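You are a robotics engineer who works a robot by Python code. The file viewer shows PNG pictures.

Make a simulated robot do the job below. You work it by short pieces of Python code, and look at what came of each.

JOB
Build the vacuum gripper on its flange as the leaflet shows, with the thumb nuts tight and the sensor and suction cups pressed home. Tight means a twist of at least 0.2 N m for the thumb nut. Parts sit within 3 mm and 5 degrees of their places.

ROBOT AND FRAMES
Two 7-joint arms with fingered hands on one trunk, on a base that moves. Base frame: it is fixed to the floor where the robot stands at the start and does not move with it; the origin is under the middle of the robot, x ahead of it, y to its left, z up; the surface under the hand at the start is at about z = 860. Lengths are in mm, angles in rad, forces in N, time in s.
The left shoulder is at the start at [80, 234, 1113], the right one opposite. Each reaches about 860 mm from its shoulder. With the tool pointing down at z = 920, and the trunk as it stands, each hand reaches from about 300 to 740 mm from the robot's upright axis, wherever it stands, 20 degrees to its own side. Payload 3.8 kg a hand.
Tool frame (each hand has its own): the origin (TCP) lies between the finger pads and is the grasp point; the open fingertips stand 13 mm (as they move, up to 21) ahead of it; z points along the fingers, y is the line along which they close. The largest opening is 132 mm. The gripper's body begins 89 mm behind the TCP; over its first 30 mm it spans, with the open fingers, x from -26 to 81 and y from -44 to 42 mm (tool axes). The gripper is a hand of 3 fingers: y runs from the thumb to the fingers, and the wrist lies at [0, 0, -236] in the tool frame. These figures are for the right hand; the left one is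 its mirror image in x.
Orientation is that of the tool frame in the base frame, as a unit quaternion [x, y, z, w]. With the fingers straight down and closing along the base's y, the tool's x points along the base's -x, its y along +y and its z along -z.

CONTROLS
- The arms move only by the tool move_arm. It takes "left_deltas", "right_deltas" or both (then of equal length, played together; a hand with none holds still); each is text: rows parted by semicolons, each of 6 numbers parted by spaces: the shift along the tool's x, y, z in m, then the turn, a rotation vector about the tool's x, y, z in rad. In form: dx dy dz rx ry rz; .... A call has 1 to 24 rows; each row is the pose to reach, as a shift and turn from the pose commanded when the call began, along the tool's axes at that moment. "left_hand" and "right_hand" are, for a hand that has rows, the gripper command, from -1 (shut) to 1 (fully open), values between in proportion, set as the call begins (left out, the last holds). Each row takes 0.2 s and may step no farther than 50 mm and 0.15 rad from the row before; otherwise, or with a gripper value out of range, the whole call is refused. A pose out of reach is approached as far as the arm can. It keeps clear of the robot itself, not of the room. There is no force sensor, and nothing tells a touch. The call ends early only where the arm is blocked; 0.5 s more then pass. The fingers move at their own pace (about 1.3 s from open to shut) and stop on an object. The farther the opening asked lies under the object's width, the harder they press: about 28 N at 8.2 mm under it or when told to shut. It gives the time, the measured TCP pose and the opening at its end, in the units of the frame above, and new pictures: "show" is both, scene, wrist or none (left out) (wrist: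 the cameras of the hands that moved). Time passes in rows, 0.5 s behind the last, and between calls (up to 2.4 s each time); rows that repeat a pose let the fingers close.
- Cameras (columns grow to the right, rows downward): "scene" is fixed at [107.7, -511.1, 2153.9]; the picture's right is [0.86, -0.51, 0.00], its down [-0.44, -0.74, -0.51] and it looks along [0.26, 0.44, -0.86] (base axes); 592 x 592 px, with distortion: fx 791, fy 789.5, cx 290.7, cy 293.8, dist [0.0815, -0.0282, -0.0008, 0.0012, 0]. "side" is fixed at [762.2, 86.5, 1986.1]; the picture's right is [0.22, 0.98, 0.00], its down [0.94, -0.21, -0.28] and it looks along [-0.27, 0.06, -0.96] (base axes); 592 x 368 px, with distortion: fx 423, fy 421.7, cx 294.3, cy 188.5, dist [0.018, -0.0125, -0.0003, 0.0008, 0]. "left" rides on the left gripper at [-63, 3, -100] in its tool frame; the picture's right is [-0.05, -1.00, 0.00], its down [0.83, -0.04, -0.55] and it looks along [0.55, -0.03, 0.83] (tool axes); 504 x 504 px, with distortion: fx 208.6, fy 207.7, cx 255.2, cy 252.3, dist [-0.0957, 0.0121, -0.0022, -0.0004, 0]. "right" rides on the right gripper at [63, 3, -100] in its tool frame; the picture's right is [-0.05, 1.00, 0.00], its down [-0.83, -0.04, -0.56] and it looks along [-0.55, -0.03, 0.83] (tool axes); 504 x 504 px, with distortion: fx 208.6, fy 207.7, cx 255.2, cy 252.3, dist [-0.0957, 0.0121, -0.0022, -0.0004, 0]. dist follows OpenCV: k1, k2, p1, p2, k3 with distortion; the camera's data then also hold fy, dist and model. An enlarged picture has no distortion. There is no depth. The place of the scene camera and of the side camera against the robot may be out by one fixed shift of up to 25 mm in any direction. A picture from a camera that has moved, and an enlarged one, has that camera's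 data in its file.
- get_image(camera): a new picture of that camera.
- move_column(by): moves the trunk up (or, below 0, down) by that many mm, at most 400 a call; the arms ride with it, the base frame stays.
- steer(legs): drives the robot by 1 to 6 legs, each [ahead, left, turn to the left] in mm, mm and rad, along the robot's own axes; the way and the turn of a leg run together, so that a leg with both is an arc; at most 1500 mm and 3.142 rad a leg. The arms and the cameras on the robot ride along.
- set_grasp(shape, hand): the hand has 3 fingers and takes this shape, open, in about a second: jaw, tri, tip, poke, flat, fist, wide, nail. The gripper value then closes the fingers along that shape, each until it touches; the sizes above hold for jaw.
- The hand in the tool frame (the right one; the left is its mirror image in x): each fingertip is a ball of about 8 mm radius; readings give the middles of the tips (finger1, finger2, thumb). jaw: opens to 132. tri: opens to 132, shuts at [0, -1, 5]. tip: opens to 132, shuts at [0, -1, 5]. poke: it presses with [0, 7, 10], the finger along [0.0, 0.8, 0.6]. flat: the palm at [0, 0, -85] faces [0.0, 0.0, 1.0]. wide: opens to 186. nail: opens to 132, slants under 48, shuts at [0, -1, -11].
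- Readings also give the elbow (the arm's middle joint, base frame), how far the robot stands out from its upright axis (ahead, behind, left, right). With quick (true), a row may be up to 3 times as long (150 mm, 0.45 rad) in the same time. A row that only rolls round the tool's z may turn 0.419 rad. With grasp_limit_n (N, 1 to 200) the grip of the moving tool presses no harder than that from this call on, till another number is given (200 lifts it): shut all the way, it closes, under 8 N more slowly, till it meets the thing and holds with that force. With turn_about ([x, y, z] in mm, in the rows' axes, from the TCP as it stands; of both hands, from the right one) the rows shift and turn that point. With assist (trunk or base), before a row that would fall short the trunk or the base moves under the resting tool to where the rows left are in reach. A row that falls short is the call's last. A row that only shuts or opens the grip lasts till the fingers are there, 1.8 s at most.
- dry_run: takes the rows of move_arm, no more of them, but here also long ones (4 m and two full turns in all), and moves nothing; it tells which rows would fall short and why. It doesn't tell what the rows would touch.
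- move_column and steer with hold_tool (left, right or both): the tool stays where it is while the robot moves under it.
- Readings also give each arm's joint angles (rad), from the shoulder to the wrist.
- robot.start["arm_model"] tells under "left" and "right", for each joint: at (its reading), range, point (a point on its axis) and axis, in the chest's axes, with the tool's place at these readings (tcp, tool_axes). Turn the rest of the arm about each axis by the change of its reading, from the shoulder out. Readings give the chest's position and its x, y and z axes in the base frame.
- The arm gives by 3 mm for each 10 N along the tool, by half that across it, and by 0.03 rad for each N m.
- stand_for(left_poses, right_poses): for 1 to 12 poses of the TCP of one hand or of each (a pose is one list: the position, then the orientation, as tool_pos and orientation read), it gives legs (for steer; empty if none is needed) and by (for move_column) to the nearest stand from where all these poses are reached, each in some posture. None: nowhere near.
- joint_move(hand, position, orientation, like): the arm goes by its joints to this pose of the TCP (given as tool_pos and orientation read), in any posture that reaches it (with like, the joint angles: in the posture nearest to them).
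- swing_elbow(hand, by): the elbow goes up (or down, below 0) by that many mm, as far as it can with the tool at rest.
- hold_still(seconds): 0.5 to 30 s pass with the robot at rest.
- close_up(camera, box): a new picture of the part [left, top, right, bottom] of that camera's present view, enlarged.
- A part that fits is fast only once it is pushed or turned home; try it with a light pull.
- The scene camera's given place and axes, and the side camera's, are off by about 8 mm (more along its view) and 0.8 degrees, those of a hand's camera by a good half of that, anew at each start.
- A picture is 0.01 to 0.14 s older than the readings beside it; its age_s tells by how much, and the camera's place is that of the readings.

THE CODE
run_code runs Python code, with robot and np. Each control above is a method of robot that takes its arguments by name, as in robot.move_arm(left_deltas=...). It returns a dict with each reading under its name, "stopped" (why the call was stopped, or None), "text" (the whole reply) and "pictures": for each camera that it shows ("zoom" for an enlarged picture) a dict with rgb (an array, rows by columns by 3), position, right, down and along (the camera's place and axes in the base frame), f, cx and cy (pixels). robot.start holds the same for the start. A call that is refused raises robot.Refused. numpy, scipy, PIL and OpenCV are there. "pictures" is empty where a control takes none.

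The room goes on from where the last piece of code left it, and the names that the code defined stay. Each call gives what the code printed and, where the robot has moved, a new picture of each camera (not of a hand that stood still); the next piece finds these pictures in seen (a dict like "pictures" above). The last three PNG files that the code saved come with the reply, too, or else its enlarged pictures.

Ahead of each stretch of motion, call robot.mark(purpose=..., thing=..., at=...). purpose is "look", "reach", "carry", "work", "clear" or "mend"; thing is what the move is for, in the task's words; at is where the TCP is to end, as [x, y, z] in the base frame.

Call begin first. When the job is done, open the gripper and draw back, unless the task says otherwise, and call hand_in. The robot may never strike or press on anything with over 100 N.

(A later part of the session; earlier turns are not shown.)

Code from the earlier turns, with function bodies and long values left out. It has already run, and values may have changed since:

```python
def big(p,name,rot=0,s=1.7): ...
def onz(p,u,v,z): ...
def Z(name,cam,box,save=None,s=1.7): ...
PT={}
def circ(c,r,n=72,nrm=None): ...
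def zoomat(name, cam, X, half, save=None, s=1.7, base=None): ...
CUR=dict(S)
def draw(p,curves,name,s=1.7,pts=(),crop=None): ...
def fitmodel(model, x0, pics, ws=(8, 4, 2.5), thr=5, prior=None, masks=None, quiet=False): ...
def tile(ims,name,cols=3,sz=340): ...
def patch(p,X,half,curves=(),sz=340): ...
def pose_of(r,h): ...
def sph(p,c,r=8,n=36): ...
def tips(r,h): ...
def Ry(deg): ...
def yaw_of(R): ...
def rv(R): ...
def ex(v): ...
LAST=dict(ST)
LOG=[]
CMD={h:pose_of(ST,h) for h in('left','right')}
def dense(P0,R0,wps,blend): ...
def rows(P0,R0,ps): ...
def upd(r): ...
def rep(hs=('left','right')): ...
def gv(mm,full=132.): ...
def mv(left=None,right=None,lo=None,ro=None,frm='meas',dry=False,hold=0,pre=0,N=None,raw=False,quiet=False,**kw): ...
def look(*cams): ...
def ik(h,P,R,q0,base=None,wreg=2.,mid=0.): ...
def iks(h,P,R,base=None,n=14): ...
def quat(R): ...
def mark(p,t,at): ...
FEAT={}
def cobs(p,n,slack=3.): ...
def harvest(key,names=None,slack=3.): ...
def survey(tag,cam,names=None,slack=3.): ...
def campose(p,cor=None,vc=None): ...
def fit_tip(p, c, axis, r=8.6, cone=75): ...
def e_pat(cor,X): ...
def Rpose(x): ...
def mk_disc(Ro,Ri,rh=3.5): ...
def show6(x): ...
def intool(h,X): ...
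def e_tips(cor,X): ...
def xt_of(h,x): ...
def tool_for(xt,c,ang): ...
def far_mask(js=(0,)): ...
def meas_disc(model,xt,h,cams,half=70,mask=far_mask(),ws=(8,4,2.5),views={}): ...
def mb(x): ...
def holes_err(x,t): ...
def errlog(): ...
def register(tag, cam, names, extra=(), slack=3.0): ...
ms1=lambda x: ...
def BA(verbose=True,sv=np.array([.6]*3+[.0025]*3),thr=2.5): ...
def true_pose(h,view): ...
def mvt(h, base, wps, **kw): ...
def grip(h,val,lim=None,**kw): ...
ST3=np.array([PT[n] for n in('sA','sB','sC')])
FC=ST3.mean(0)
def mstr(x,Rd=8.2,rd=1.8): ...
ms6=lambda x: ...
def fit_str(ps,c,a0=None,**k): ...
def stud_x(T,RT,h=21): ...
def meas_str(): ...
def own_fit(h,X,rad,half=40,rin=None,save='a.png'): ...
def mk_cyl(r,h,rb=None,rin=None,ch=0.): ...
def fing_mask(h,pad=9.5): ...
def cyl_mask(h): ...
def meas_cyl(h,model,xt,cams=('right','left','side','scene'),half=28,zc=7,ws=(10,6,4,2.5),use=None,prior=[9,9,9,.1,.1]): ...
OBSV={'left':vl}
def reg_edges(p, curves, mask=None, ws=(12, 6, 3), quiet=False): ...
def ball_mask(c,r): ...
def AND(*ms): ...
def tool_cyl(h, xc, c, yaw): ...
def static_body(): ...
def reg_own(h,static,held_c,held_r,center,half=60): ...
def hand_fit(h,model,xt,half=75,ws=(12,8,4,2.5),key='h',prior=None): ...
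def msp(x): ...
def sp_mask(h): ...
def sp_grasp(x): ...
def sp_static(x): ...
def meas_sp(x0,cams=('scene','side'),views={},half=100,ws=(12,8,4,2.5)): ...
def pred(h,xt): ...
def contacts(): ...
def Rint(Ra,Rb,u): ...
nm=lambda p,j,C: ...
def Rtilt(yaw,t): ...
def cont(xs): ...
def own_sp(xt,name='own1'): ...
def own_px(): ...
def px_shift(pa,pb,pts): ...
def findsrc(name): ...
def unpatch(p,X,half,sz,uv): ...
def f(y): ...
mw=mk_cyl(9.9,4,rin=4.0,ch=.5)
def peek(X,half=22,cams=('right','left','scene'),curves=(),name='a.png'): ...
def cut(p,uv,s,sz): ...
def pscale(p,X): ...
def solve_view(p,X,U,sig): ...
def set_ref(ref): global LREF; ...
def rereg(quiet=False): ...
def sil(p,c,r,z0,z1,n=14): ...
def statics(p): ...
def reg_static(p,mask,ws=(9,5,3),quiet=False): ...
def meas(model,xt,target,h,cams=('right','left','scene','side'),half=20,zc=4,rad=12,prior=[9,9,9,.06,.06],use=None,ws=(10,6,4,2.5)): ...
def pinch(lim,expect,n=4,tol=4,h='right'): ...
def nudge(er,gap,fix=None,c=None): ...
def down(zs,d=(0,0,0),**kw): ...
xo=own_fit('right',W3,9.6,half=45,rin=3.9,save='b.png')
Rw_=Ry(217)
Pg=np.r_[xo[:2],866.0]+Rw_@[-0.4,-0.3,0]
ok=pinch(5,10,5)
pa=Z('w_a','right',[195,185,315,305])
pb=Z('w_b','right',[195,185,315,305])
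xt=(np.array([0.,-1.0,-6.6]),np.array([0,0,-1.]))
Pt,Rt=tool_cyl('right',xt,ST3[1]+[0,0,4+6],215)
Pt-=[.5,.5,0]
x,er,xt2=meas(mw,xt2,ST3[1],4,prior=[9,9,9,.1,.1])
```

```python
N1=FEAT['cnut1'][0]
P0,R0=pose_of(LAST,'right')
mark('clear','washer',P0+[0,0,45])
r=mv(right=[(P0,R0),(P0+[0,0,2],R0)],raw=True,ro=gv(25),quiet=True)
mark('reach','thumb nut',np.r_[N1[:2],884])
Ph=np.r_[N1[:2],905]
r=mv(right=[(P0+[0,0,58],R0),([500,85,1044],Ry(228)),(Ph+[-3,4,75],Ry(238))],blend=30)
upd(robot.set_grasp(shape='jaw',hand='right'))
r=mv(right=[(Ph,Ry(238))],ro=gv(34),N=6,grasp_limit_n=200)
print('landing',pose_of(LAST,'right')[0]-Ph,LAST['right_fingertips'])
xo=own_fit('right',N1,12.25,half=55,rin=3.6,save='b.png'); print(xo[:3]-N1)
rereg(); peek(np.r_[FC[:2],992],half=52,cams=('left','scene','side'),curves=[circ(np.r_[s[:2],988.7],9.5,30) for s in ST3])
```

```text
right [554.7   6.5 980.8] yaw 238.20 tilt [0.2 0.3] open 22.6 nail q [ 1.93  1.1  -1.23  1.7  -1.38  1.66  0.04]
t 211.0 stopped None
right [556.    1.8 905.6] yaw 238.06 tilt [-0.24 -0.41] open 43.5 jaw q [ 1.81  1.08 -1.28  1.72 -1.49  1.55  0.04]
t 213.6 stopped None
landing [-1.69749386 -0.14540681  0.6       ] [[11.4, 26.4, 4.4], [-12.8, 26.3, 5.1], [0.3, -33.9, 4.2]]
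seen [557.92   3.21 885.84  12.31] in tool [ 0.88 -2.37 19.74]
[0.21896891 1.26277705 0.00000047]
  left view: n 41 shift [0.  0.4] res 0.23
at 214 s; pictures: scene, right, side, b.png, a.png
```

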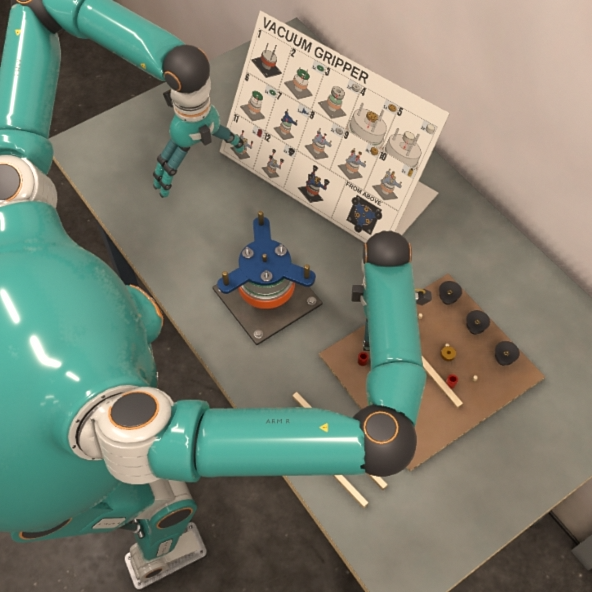

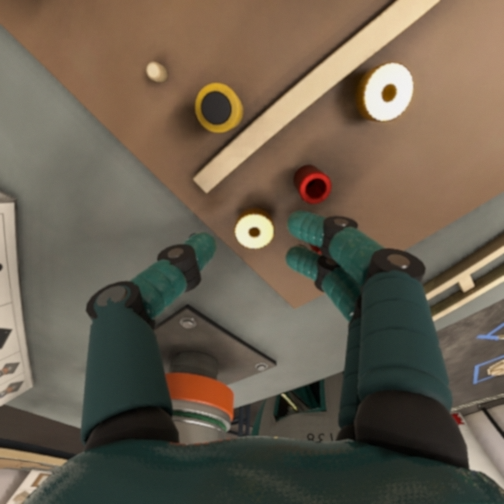

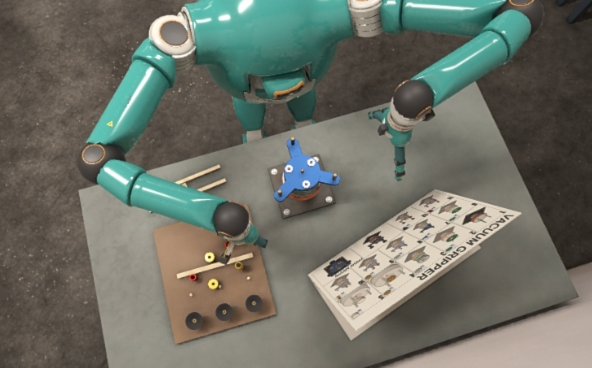

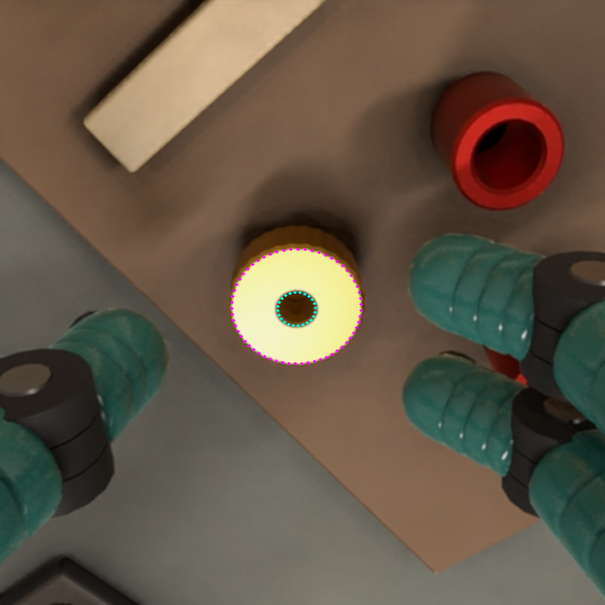

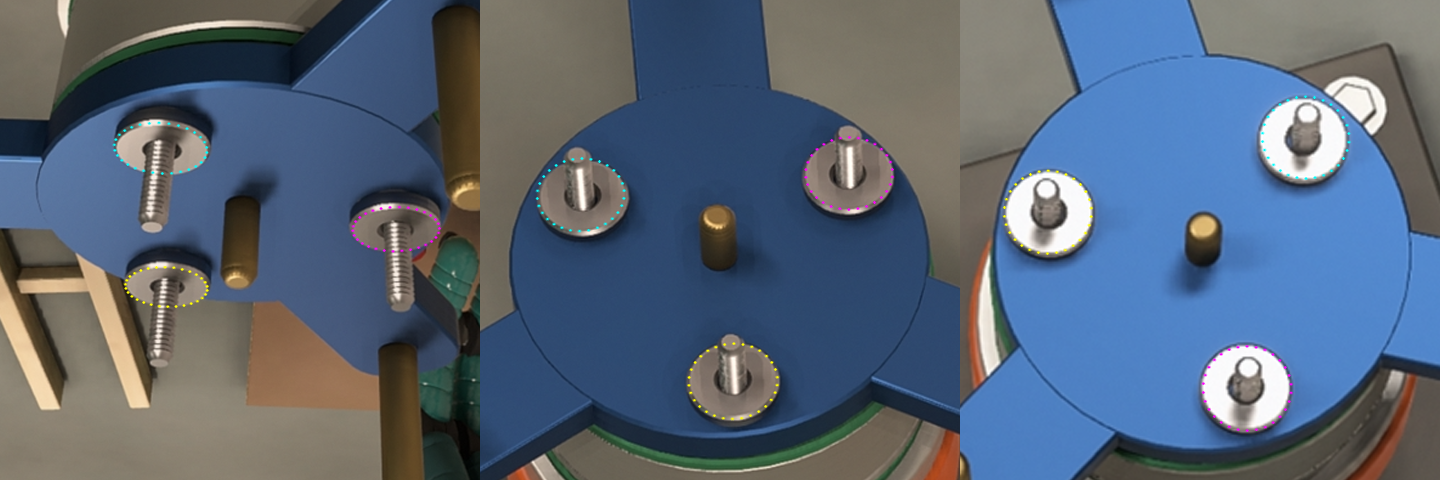

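```python
Rw_=Ry(238); Pg=np.r_[xo[:2]*.7+N1[:2]*.3,884.3]
r=mv(right=[(Pg+[0,0,12],Rw_),(Pg+[0,0,4],Rw_),(Pg,Rw_)],raw=True); print(LAST['right_fingertips'])
ok=pinch(12,19,4)
look('right'); pa=Z('w_a','right',[185,180,325,320])
if ok:
    mark('carry','thumb nut',ST3[2])
    down([-8,-18,-28])
look('right'); pb=Z('w_b','right',[185,180,325,320]); tile([pa['rgb'],pb['rgb']],'b.png',2,600)
```

```text
right [559.5   2.  884.6] yaw 237.70 tilt [0.06 0.22] open 32.8 jaw q [ 1.77  1.07 -1.29  1.72 -1.52  1.51  0.04]
t 214.7 stopped None
[[11.9, 24.8, 5.5], [-12.9, 24.4, 5.1], [0.0, -26.0, 5.5]]
right [559.4   1.8 884.5] yaw 237.70 tilt [0.03 0.11] open 16.0 jaw q [ 1.77  1.07 -1.29  1.72 -1.53  1.51  0.04]
t 216.3 stopped None
  tips [[12.4, 16.5, 4.9], [-12.1, 17.9, 5.9], [0.3, -16.8, 4.5]]
right [559.    1.8 912. ] yaw 237.70 tilt [0.06 0.22] open 15.9 jaw q [ 1.81  1.08 -1.26  1.72 -1.49  1.56  0.04]
t 217.3 stopped None
  tips [[12.4, 16.5, 4.9], [-12.1, 17.9, 5.9], [0.3, -16.8, 4.5]]
at 217 s; pictures: scene, right, side, b.png
```

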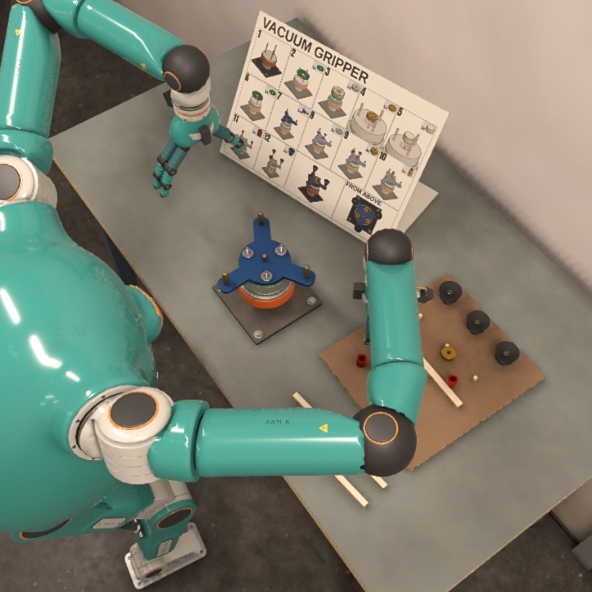

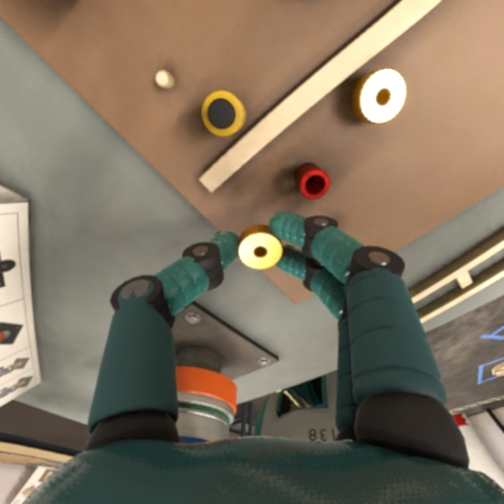

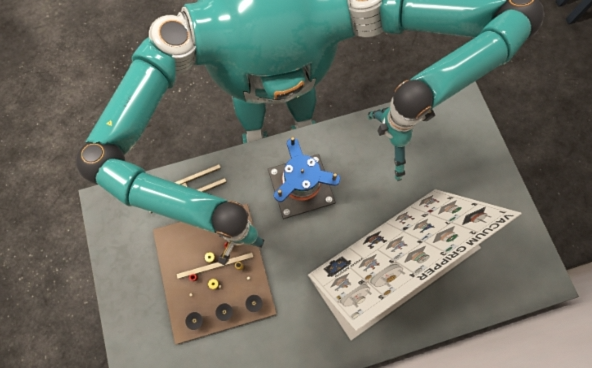

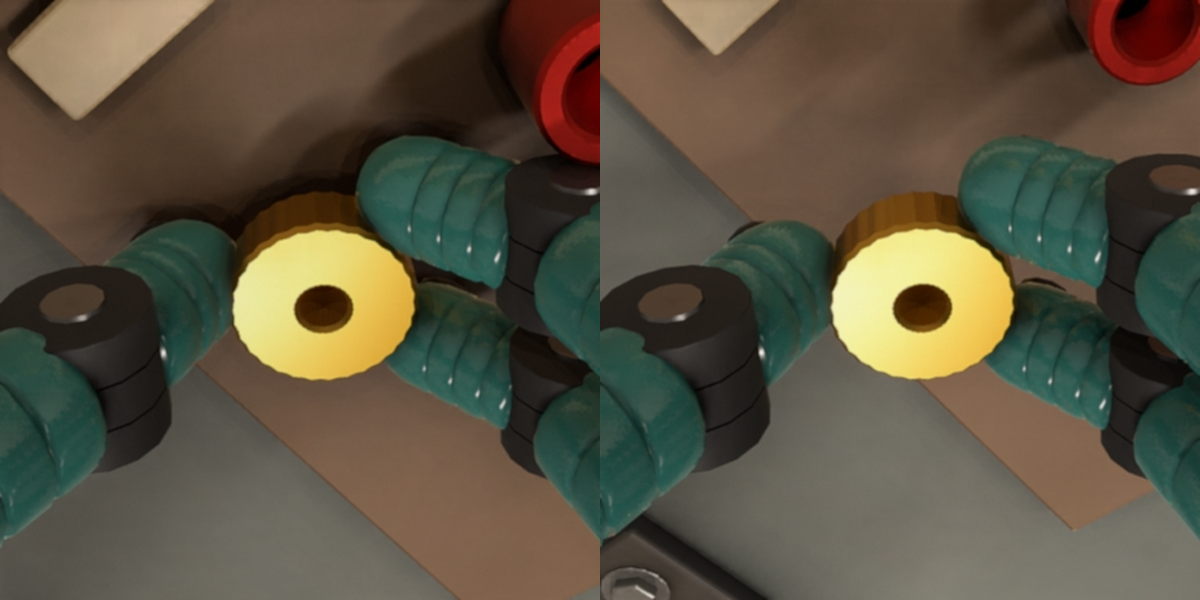

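```python
def mnut(x):
    R=ex([x[3],x[4],0]); return [circ([0,0,-.3],12.3,60)@R.T+x[:3],circ([0,0,-9.2],12.3,60)@R.T+x[:3],circ([0,0,0],3.6,32)@R.T+x[:3]]
x,ps,xt=meas_cyl('right',mnut,(np.array([0,3,-1.]),np.array([0,0,-1.])),cams=('right',),half=18,zc=4,prior=[9,9,.01,.003,.003])
xt=(xt[0],np.array([0,0,-1.]))
Pt,Rt=tool_cyl('right',xt,ST3[0]+[0,0,16+7],350); Pt-=[1,1,0]
mark('carry','thumb nut',Pt)
r=mv(right=[([548,20,985],Ry(265)),([495,135,1066],Ry(325)),(Pt+[0,0,26],Ry(346)),(Pt,Rt)],blend=28,step=38,ang=.142); print('landing',pose_of(LAST,'right')[0]-Pt)
x,er,xt2=meas(mnut,xt,ST3[0],16,half=24,zc=9,rad=18,prior=[9,9,9,.05,.05])
print([ (k,LAST[k]) for k in LAST if 'allow' in k])
```

```text
n 12 med 0.21 [557.13  -0.55 912.99] tilt [ 0.2 -0.1] in tool [-0.3  3.  -1. ]
right [ 468.4  179.2 1024.6] yaw 350.43 tilt [ 0.06 -0.25] open 0.1 jaw q [ 2.13  0.71 -1.19  1.72 -1.3   1.71 -1.46]
t 220.9 stopped None
landing [ 0.35078868 -1.03489094 -1.54010778]
  left view: n 33 shift [-0.   0.6] res 0.12
  own view: n 54 [0.01 1.83 0.92] [ 0.24  0.03 -0.09]
   n 12 med 0.19 [ 471.75  181.53 1026.59] tilt [-18.5  -0.2] in tool [ 2.9  2.9 -2. ]
bottom - target [-0.12 -3.95  7.28]
[("left joints allow a turn about the tool's z of", [4.363, -1.745]), ("right joints allow a turn about the tool's z of", [5.061, -1.571])]
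at 224 s; pictures: scene, right, side, a.png
```

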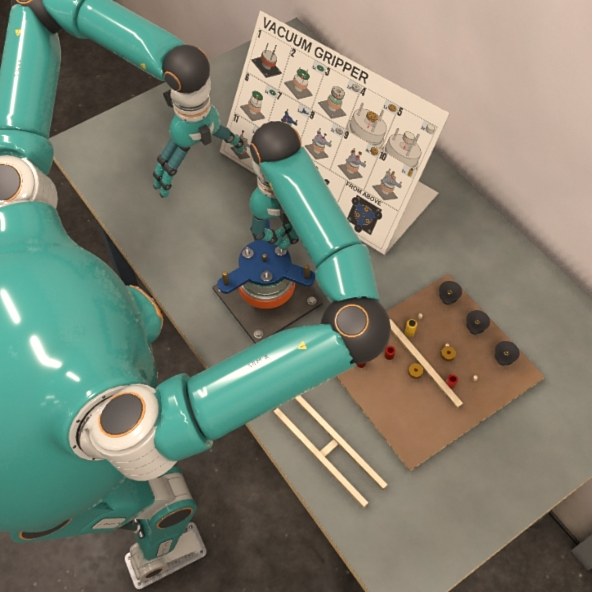

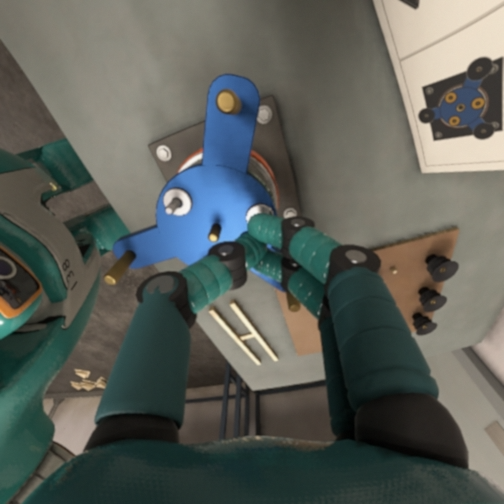

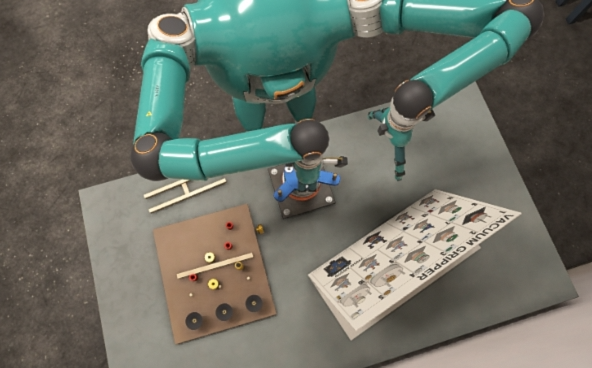

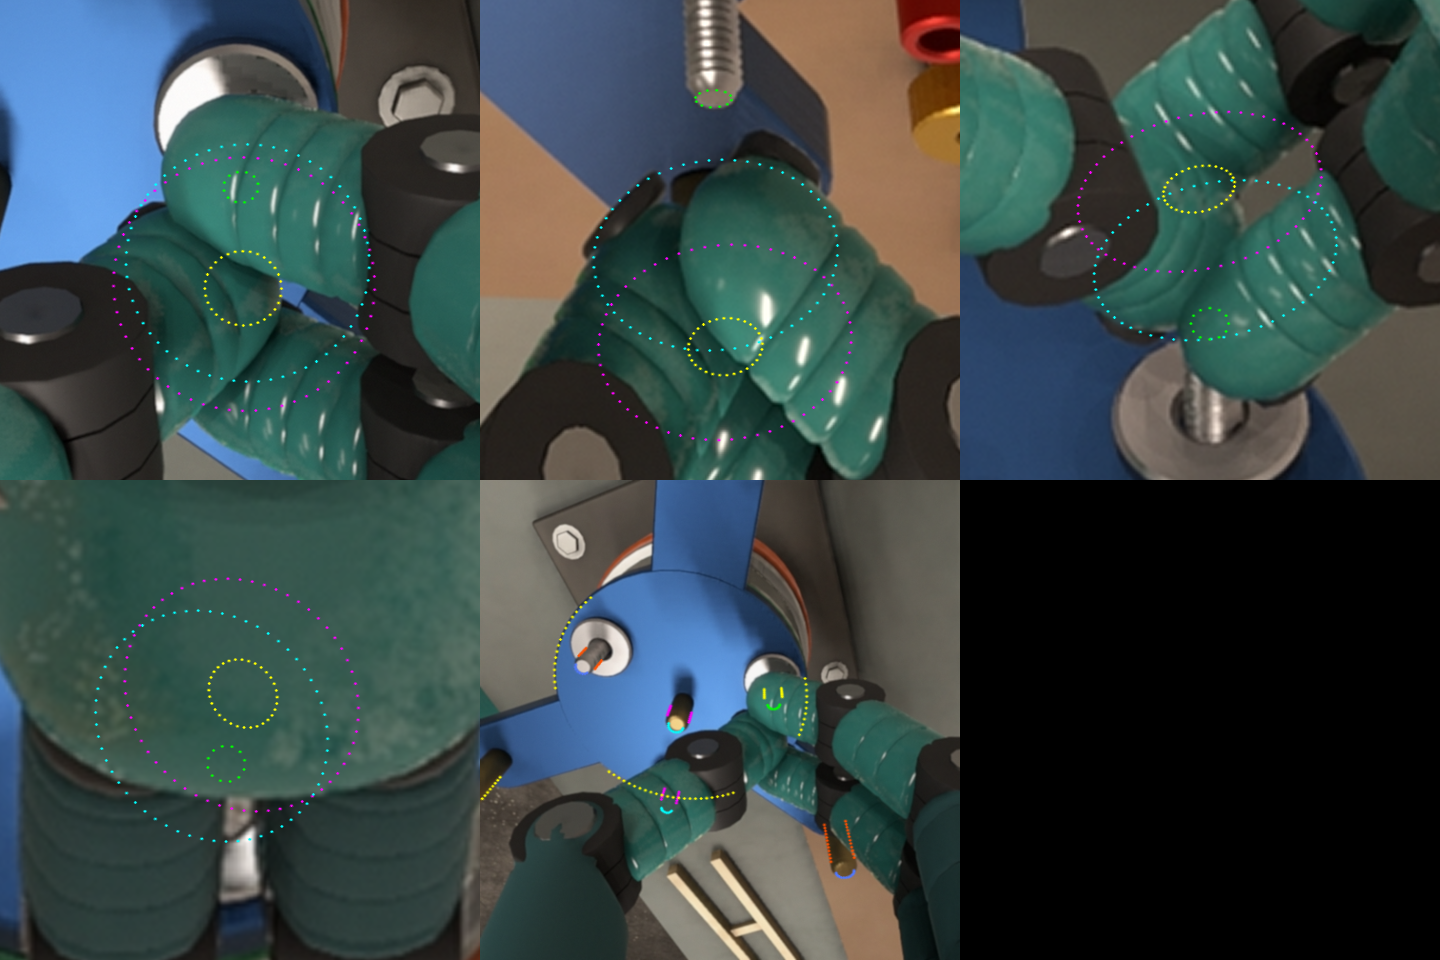

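```python
look()
c=onz(CUR['side'],260,229,870); print(c)
ims=[]
for cam in('side','left','right','scene'):
    try:
        q=zoomat('nf'+cam,cam,c,40); ims.append(patch(q,c,35,[],480))
    except Exception as e_: print(cam,e_)
tile(ims,'a.png',2,480)
q=zoomat('tray','side',np.array([610,-70,880.]),170); draw(q,[circ(FEAT[n][0],FEAT[n][1][0],20) for n in('cnut1','cnut2','cnut3','csl1','csl2','csl3','ccupA','ccupB','ccupC')]+[circ(PT['sens'],9,20)],'b.png',2);
print(LOG[-1][1]['text'])
```

```text
[535.10046704  44.47020432 870.        ]
Traceback (most recent call last):
  File "code147", line 9, in <module>
    q=zoomat('tray','side',np.array([610,-70,880.]),170); draw(q,[circ(FEAT[n][0],FEAT[n][1][0],20) for n in('cnut1','cnut2','cnut3','csl1','csl2','csl3','ccupA','ccupB','ccupC')]+[circ(PT['sens'],9,20)],'b.png',2);
                                                                                  ~~~~~~~~~~^^^
TypeError: 'float' object is not subscriptable
at 229 s; pictures: a.png
```

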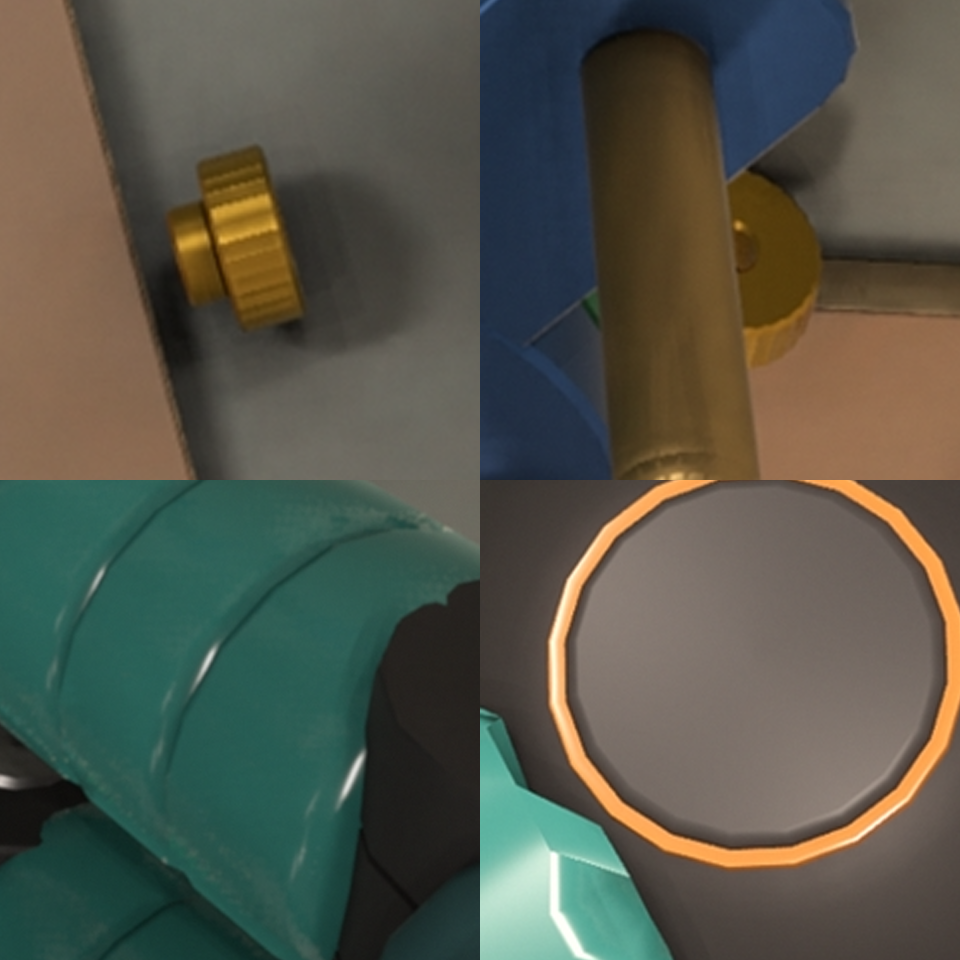

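```python
ims=[]
for i in range(3):
    look('side'); q=zoomat('nfside','side',c,60); ims.append(patch(q,c,55,[],480))
tile(ims,'a.png',3,480)
q=zoomat('tray','side',np.array([610,-70,880.]),170); draw(q,[circ(FEAT[n][0],FEAT[n][1],20) for n in('cnut1','cnut2','cnut3','csl1','csl2','csl3','ccupA','ccupB','ccupC')]+[circ(PT['sens'],9,20)],'b.png',2);
print(LOG[-1][1]['text']); print(LOG[-1][0])
```

```text
clock: 220.9
left_tool_pos: [422.3, 389.2, 1020.6]
left_orientation: [0.737, -0.676, -0.003, 0.003]
left_opening: 150.2
left_shape: wide
left_fingertips: [[-11.8, 82.9, 0.0], [11.6, 83.0, 0.4], [-0.8, -83.4, -0.7]]
left_joint angles: [2.187, 1.485, -1.398, 2.187, -1.138, 1.585, 1.265]
left_elbow: [287.8, 654.9, 1243.7]
right_tool_pos: [468.4, 179.2, 1024.6]
right_orientation: [0.764, 0.646, -0.001, 0.002]
right_opening: 0.1
right_shape: jaw
right_fingertips: [[11.2, 3.3, 4.0], [-11.7, 5.0, 4.6], [-1.0, -1.7, 2.9]]
right_joint angles: [2.129, 0.712, -1.189, 1.724, -1.295, 1.712, -1.456]
right_elbow: [422.6, -109.4, 1213.6]
right joints allow a turn about the tool's z of: [5.061, -1.571]
trunk travel left (down, up): [-413.0, 68.0]
robot x, y, heading: [44.4, 168.8, -0.0]
stands out: [479.0, 280.0, 550.0, 339.0]
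chest position: [69.6, 171.1, 1114.6]
chest axes: [[0.9266, 0.0014, -0.3761], [-0.0015, 1.0, 0.0], [0.3761, 0.0005, 0.9266]]
{'right_deltas': '-0.00323 -0.00166 -0.01235 -0.00068 0.00003 -0.08065; -0.00862 -0.00442 -0.03292 -0.00182 0.00008 -0.21507; -0.01435 -0.00741 -0.05353 -0.00296 0.00013 -0.34949; -0.02505 -0.01382 -0.07397 -0.00404 0.00016 -0.48391; -0.03404 -0.01952 -0.08391 -0.00407 -0.00011 -0.61834; -0.04716 -0.02804 -0.09421 -0.00408 -0.00039 -0.75276; -0.06081 -0.03692 -0.10456 -0.00408 -0.00067 -0.88719; -0.07446 -0.04581 -0.11491 -0.00407 -0.00095 -1.02161; -0.08811 -0.05469 -0.12526 -0.00405 -0.00124 -1.15604; -0.10176 -0.06357 -0.13560 -0.00401 -0.00153 -1.29046; -0.11410 -0.07145 -0.14387 -0.00396 -0.00182 -1.42489; -0.12753 -0.07940 -0.14825 -0.00390 -0.00212 -1.55931; -0.14721 -0.09000 -0.14703 -0.00382 -0.00242 -1.69374; -0.16187 -0.09743 -0.14127 -0.00373 -0.00273 -1.82816; -0.17230 -0.10268 -0.12794 -0.00365 -0.00295 -1.92133; -0.17235 -0.10266 -0.11355 -0.00362 -0.00304 -1.96001'}
at 234 s; pictures: a.png, b.png
```

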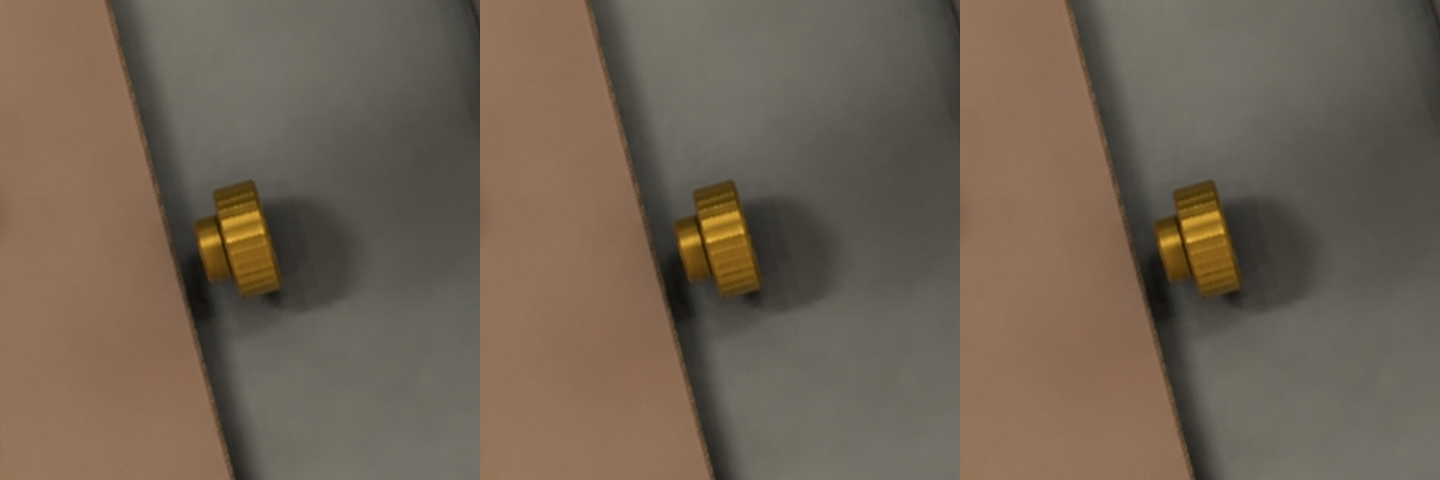

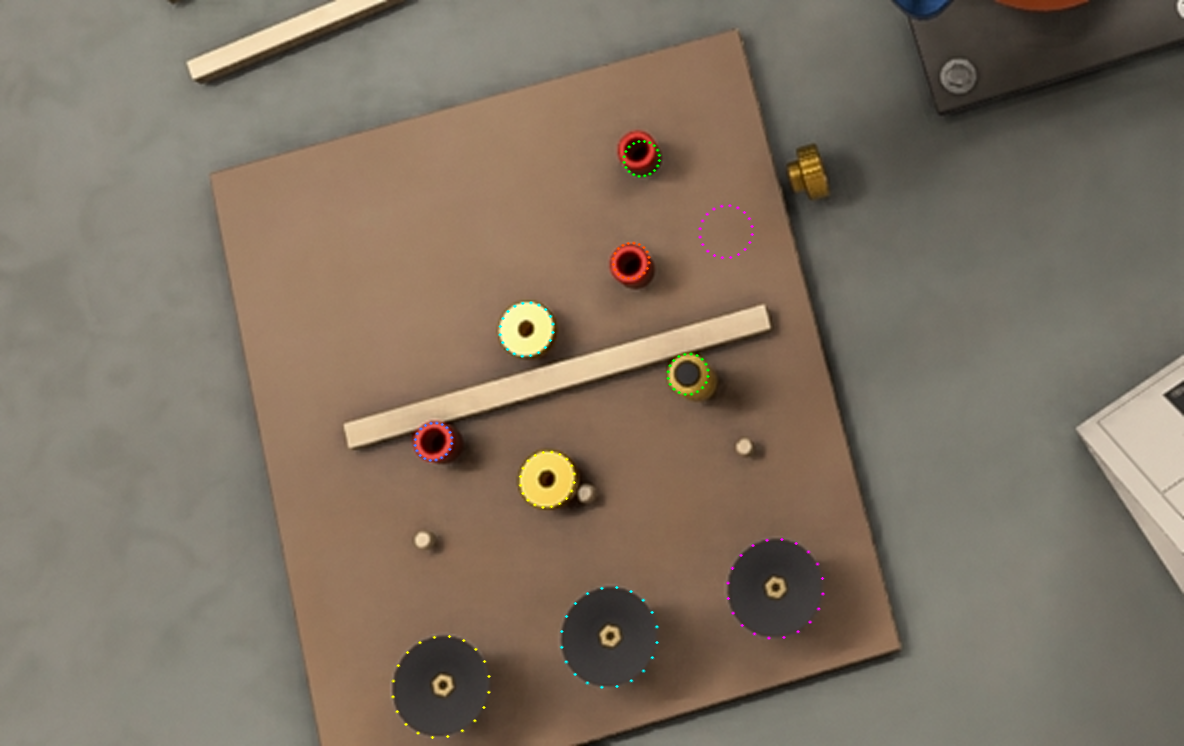

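```python
look('side'); q=zoomat('nfside','side',c,40); big(q,None,0,1) if False else None
def mlie(y):
    a=np.array([np.cos(y[2]),np.sin(y[2]),0]); t=np.array([-a[1],a[0],0]); f=np.r_[y[:2],873.4]   # f: middle of the top face, a: toward the neck
    def rect(a0,a1,r,p):
        o,_=campose(p); v=f-o; v/=np.linalg.norm(v); s=np.cross(a,v); s/=np.linalg.norm(s)
        u=np.linspace(0,1,8); return np.r_[[f+a*(a0+(a1-a0)*k)+s*r for k in u],[f+a*(a1+(a0-a1)*k)-s*r for k in u]]
    B=np.c_[t,[0,0,1],a]
    return [circ(f,12.3,40,B),circ(f+9.6*a,12.3,40,B),circ(f+15.8*a,7.2,30,B)]
f0=onz(q,*unpatch(q,c,35,480,(283,231)),873.4); n0=onz(q,*unpatch(q,c,35,480,(178,259)),873.4); print(f0,n0,np.linalg.norm(n0-f0))
yl=np.r_[f0[:2],np.arctan2(*(n0-f0)[[1,0]])]; print(np.degrees(yl[2]))
look('left'); rereg(); q2=zoomat('nfl','left',c,40); q2['view']=OBSV['left']
tile([patch(q,c,25,mlie(yl),500),patch(q2,c,25,mlie(yl),500)],'a.png',2,500)
for n in('csl1','csl2'):
    pq=zoomat('s'+n,'side',FEAT[n][0],25); m=lambda y:[circ(y,8.3,40),circ(y,5.6,30)]
    y=fitmodel(m,FEAT[n][0]+([-3,-1,0] if n=='csl1' else [0,-.5,0]),[pq],ws=(8,4,2.5),masks=far_mask(),prior=[9,9,.001]); print(n,y.round(1),FEAT[n][0].round(1)); FEAT[n]=(y,FEAT[n][1])
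```

```text
[535.74874514  50.97906537 873.4       ] [536.7118894  35.289849  873.4      ] 15.71875176942245
-86.48708169656112
  left view: n 32 shift [-0.1  0.6] res 0.09
   n 54 med 0.3 csl1 [512.6 -31.7 891.9] [517.  -30.3 891.9]
   n 54 med 0.26 csl2 [564.8 -43.7 892. ] [563.3 -42.8 892. ]
at 238 s; pictures: a.png
```

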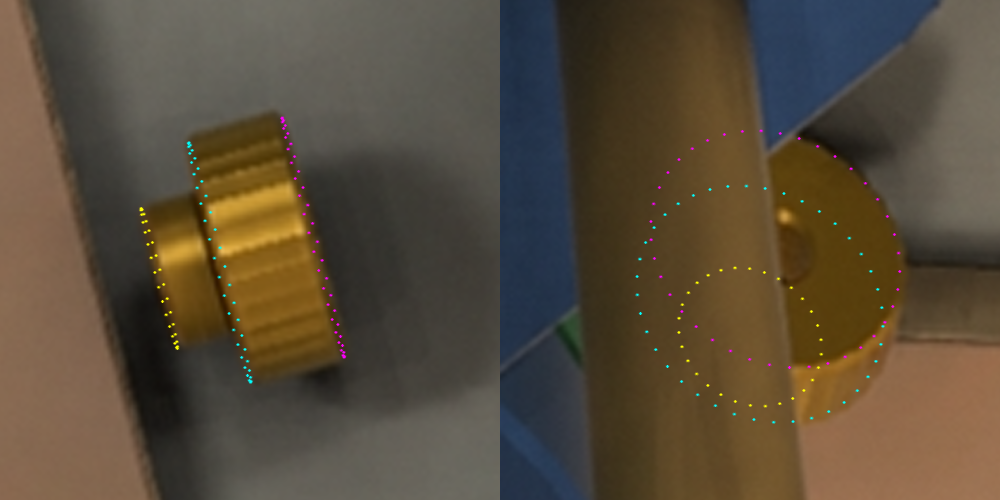

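```python
an=np.array([np.cos(yl[2]),np.sin(yl[2]),0]); Rw_=Ry(273.5)
Pg=np.r_[yl[:2]+[.1,0],887.3]+an*3.8; Ph=Pg+[0,0,20]
P0,R0=pose_of(LAST,'right')
mark('mend','thumb nut',Pg)
r=mv(right=[(P0+[6,-10,26],Ry(342)),([538,55,1045],Ry(288)),(Ph+[2,0,50],Rw_),(Ph,Rw_)],ro=gv(28),blend=28,ang=.142,grasp_limit_n=200)
print('landing',pose_of(LAST,'right')[0]-Ph,LAST['right_fingertips'])
look(); T=tips(LAST,'right'); q=zoomat('a','right',Pg-[0,0,14],45); draw(q,mlie(yl)+[sph(q,t,8) for t in T],'a.png',1.8);
```

```text
right [535.4  48.9 908.8] yaw 273.09 tilt [0.22 0.24] open 29.0 jaw q [ 1.92  1.02 -1.39  1.79 -1.45  1.48 -0.44]
t 241.0 stopped None
landing [-0.68158476  1.71379446  1.5       ] [[11.5, 22.4, 4.9], [-12.0, 22.2, 5.8], [0.1, -23.1, 3.9]]
at 241 s; pictures: scene, right, side, a.png
```

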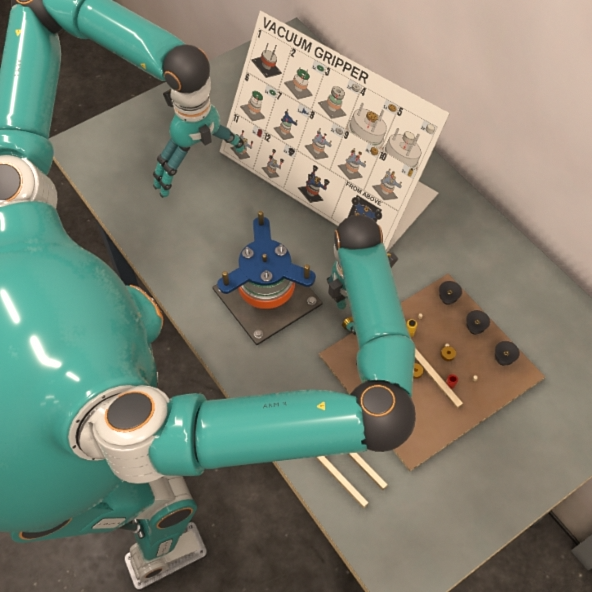

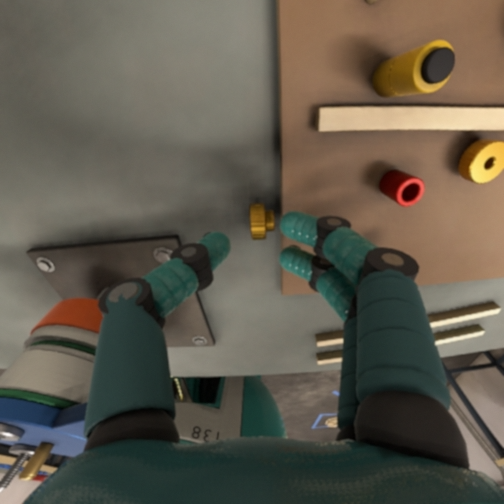

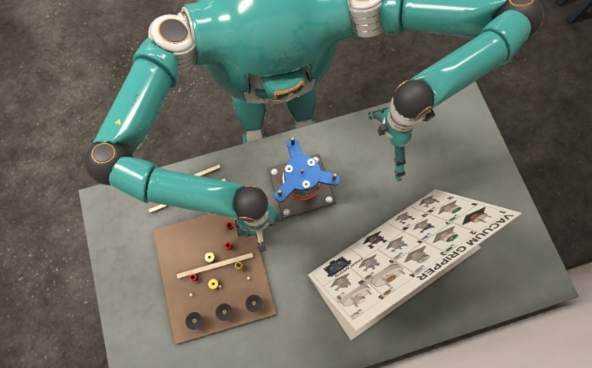

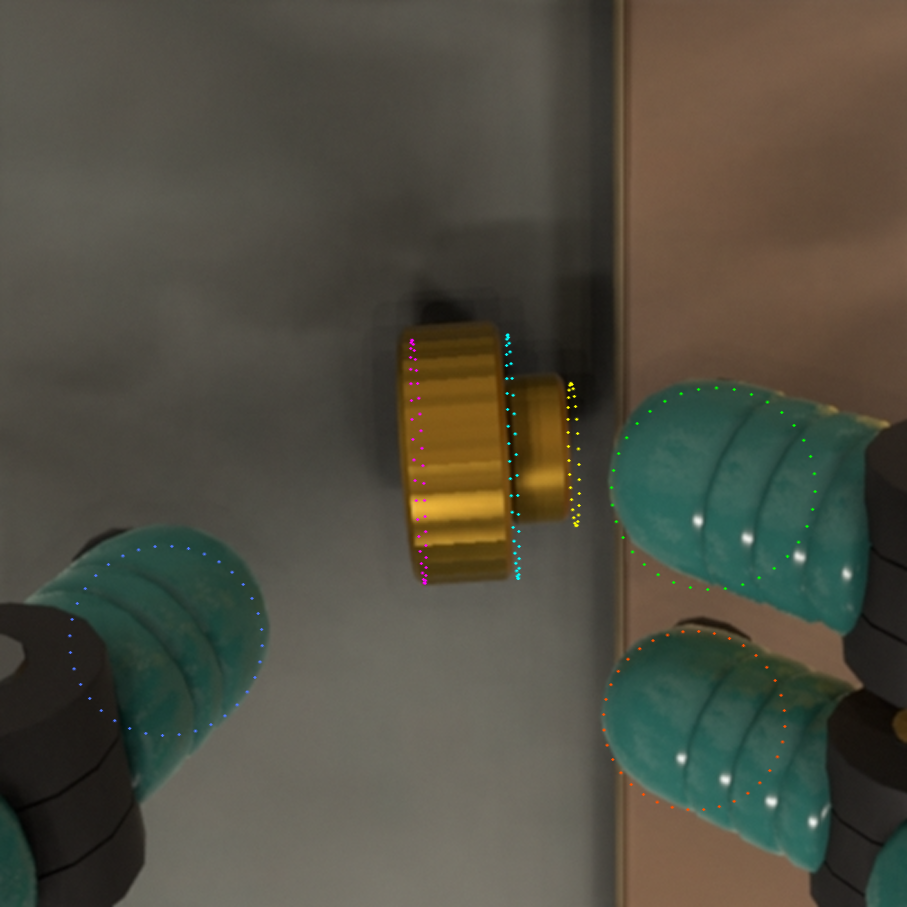

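```python
Pg2=Pg+[.6,1.0,0]
r=mv(right=[(Pg2+[0,0,11],Rw_),(Pg2+[0,0,3],Rw_),(Pg2,Rw_)],raw=True,ro=gv(22))
ok=pinch(4,7,4)
look(); T=tips(LAST,'right'); q=zoomat('a','right',Pg-[0,0,14],32); draw(q,mlie(yl)+[sph(q,t,8) for t in T],'a.png',1.6)
q=zoomat('a2','scene',Pg-[0,0,14],32); draw(q,mlie(yl)+[sph(q,t,8) for t in T],'b.png',1.3);
```

```text
right [536.5  47.6 886.8] yaw 273.67 tilt [-0.11 -0.23] open 22.9 jaw q [ 1.9   1.   -1.43  1.78 -1.47  1.44 -0.44]
t 241.9 stopped None
right [536.9  48.1 887.4] yaw 273.67 tilt [-0.11 -0.23] open 6.5 jaw q [ 1.9   1.   -1.43  1.78 -1.47  1.44 -0.44]
t 243.6 stopped None
  tips [[11.9, 12.6, 5.5], [-11.8, 10.6, 5.5], [0.5, -12.4, 4.3]]
at 244 s; pictures: scene, right, side, a.png, b.png
```

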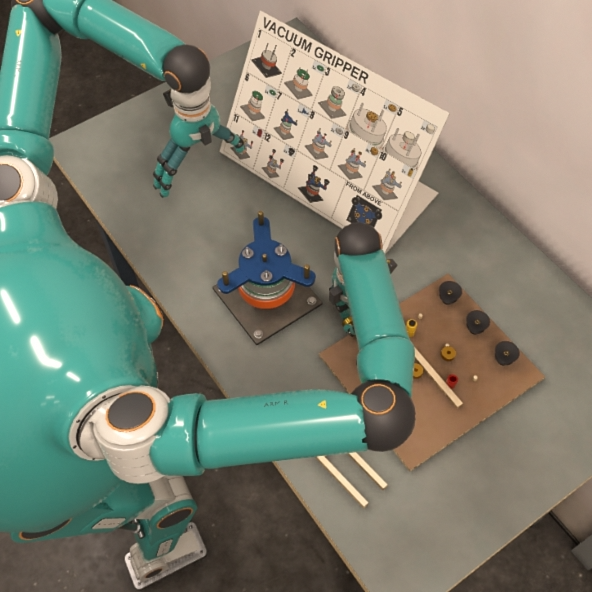

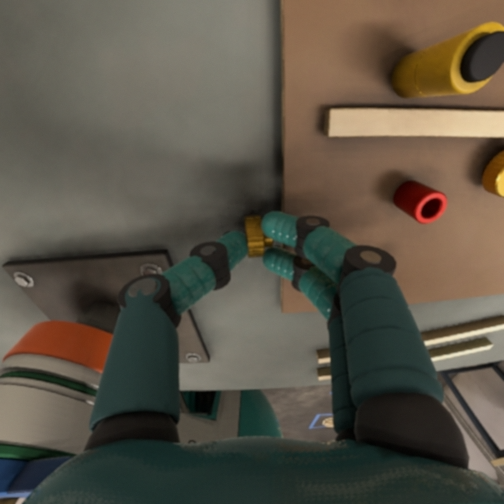

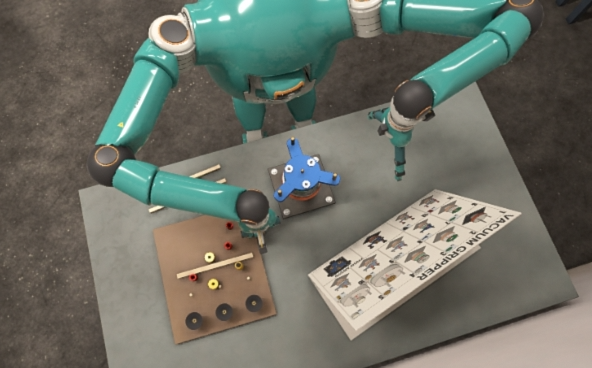

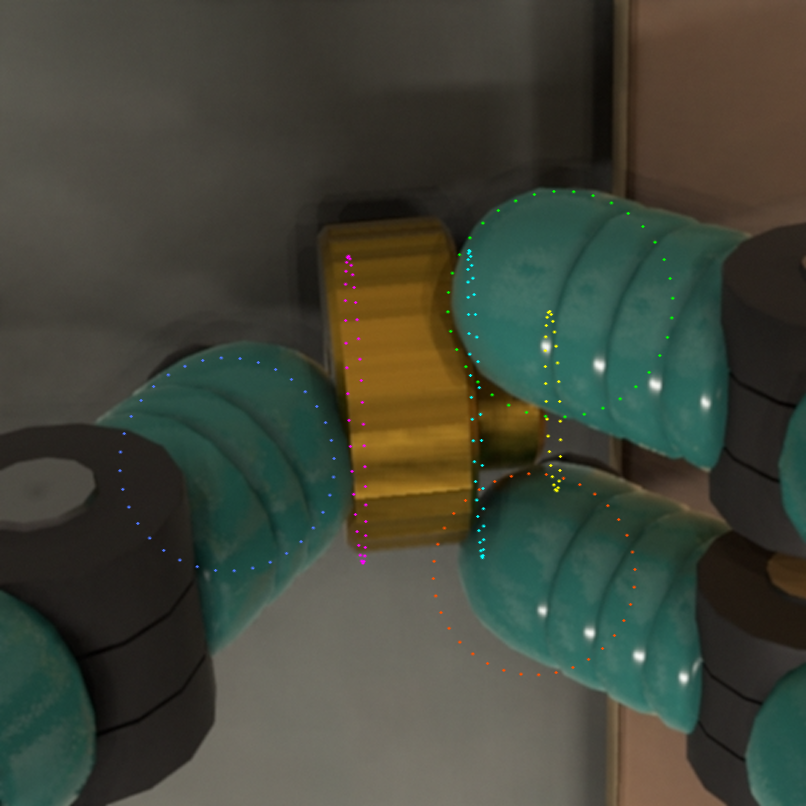

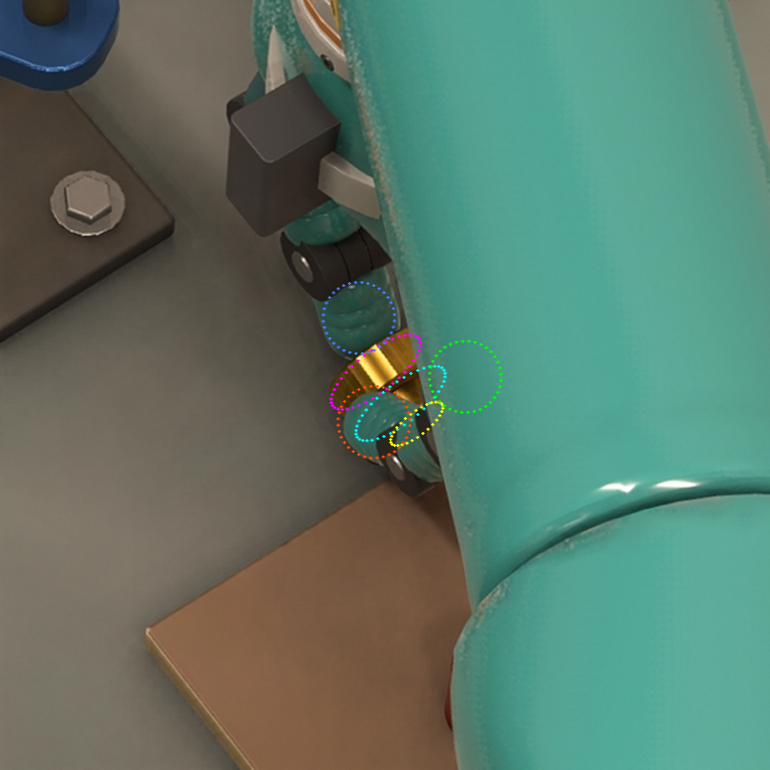

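```python
Pc,Rc_=CMD['right']; d=np.array([38,44,0.5])
mark('mend','thumb nut',Pc+d)
r=mv(right=[(Pc+d*u+[0,0,.4],Rc_) for u in(.08,.25,.45,.65,.85,1)],frm='cmd',raw=True)
r=mv(right=[CMD['right']]*2,frm='cmd',raw=True,ro=gv(42)); print(LAST['right_fingertips'])
look(); T=tips(LAST,'right'); y2=yl+[38.6,44.5,0]; cc=np.r_[y2[:2],873.4]
q=zoomat('a','right',cc,45); q2=zoomat('a2','left',cc,45); rereg(); q2['view']=OBSV['left']; q3=zoomat('a3','side',cc,45); q4=zoomat('a4','scene',cc,45)
tile([patch(k,cc,35,mlie(y2)+[sph(k,t,8) for t in T],500) for k in(q,q2,q3,q4)],'a.png',2,500)
```

```text
right [574.2  92.6 888.3] yaw 273.67 tilt [-0.22 -0.24] open 6.2 jaw q [ 1.93  0.83 -1.42  1.55 -1.46  1.47 -0.5 ]
t 245.2 stopped None
right [574.1  92.2 888.3] yaw 273.67 tilt [-0.11 -0.23] open 40.5 jaw q [ 1.93  0.83 -1.42  1.56 -1.47  1.46 -0.5 ]
t 246.8 stopped None
[[11.8, 29.2, 6.5], [-11.5, 29.6, 6.4], [0.1, -29.5, 3.9]]
  left view: n 41 shift [-0.5  0.5] res 0.28
at 247 s; pictures: scene, right, side, a.png
```

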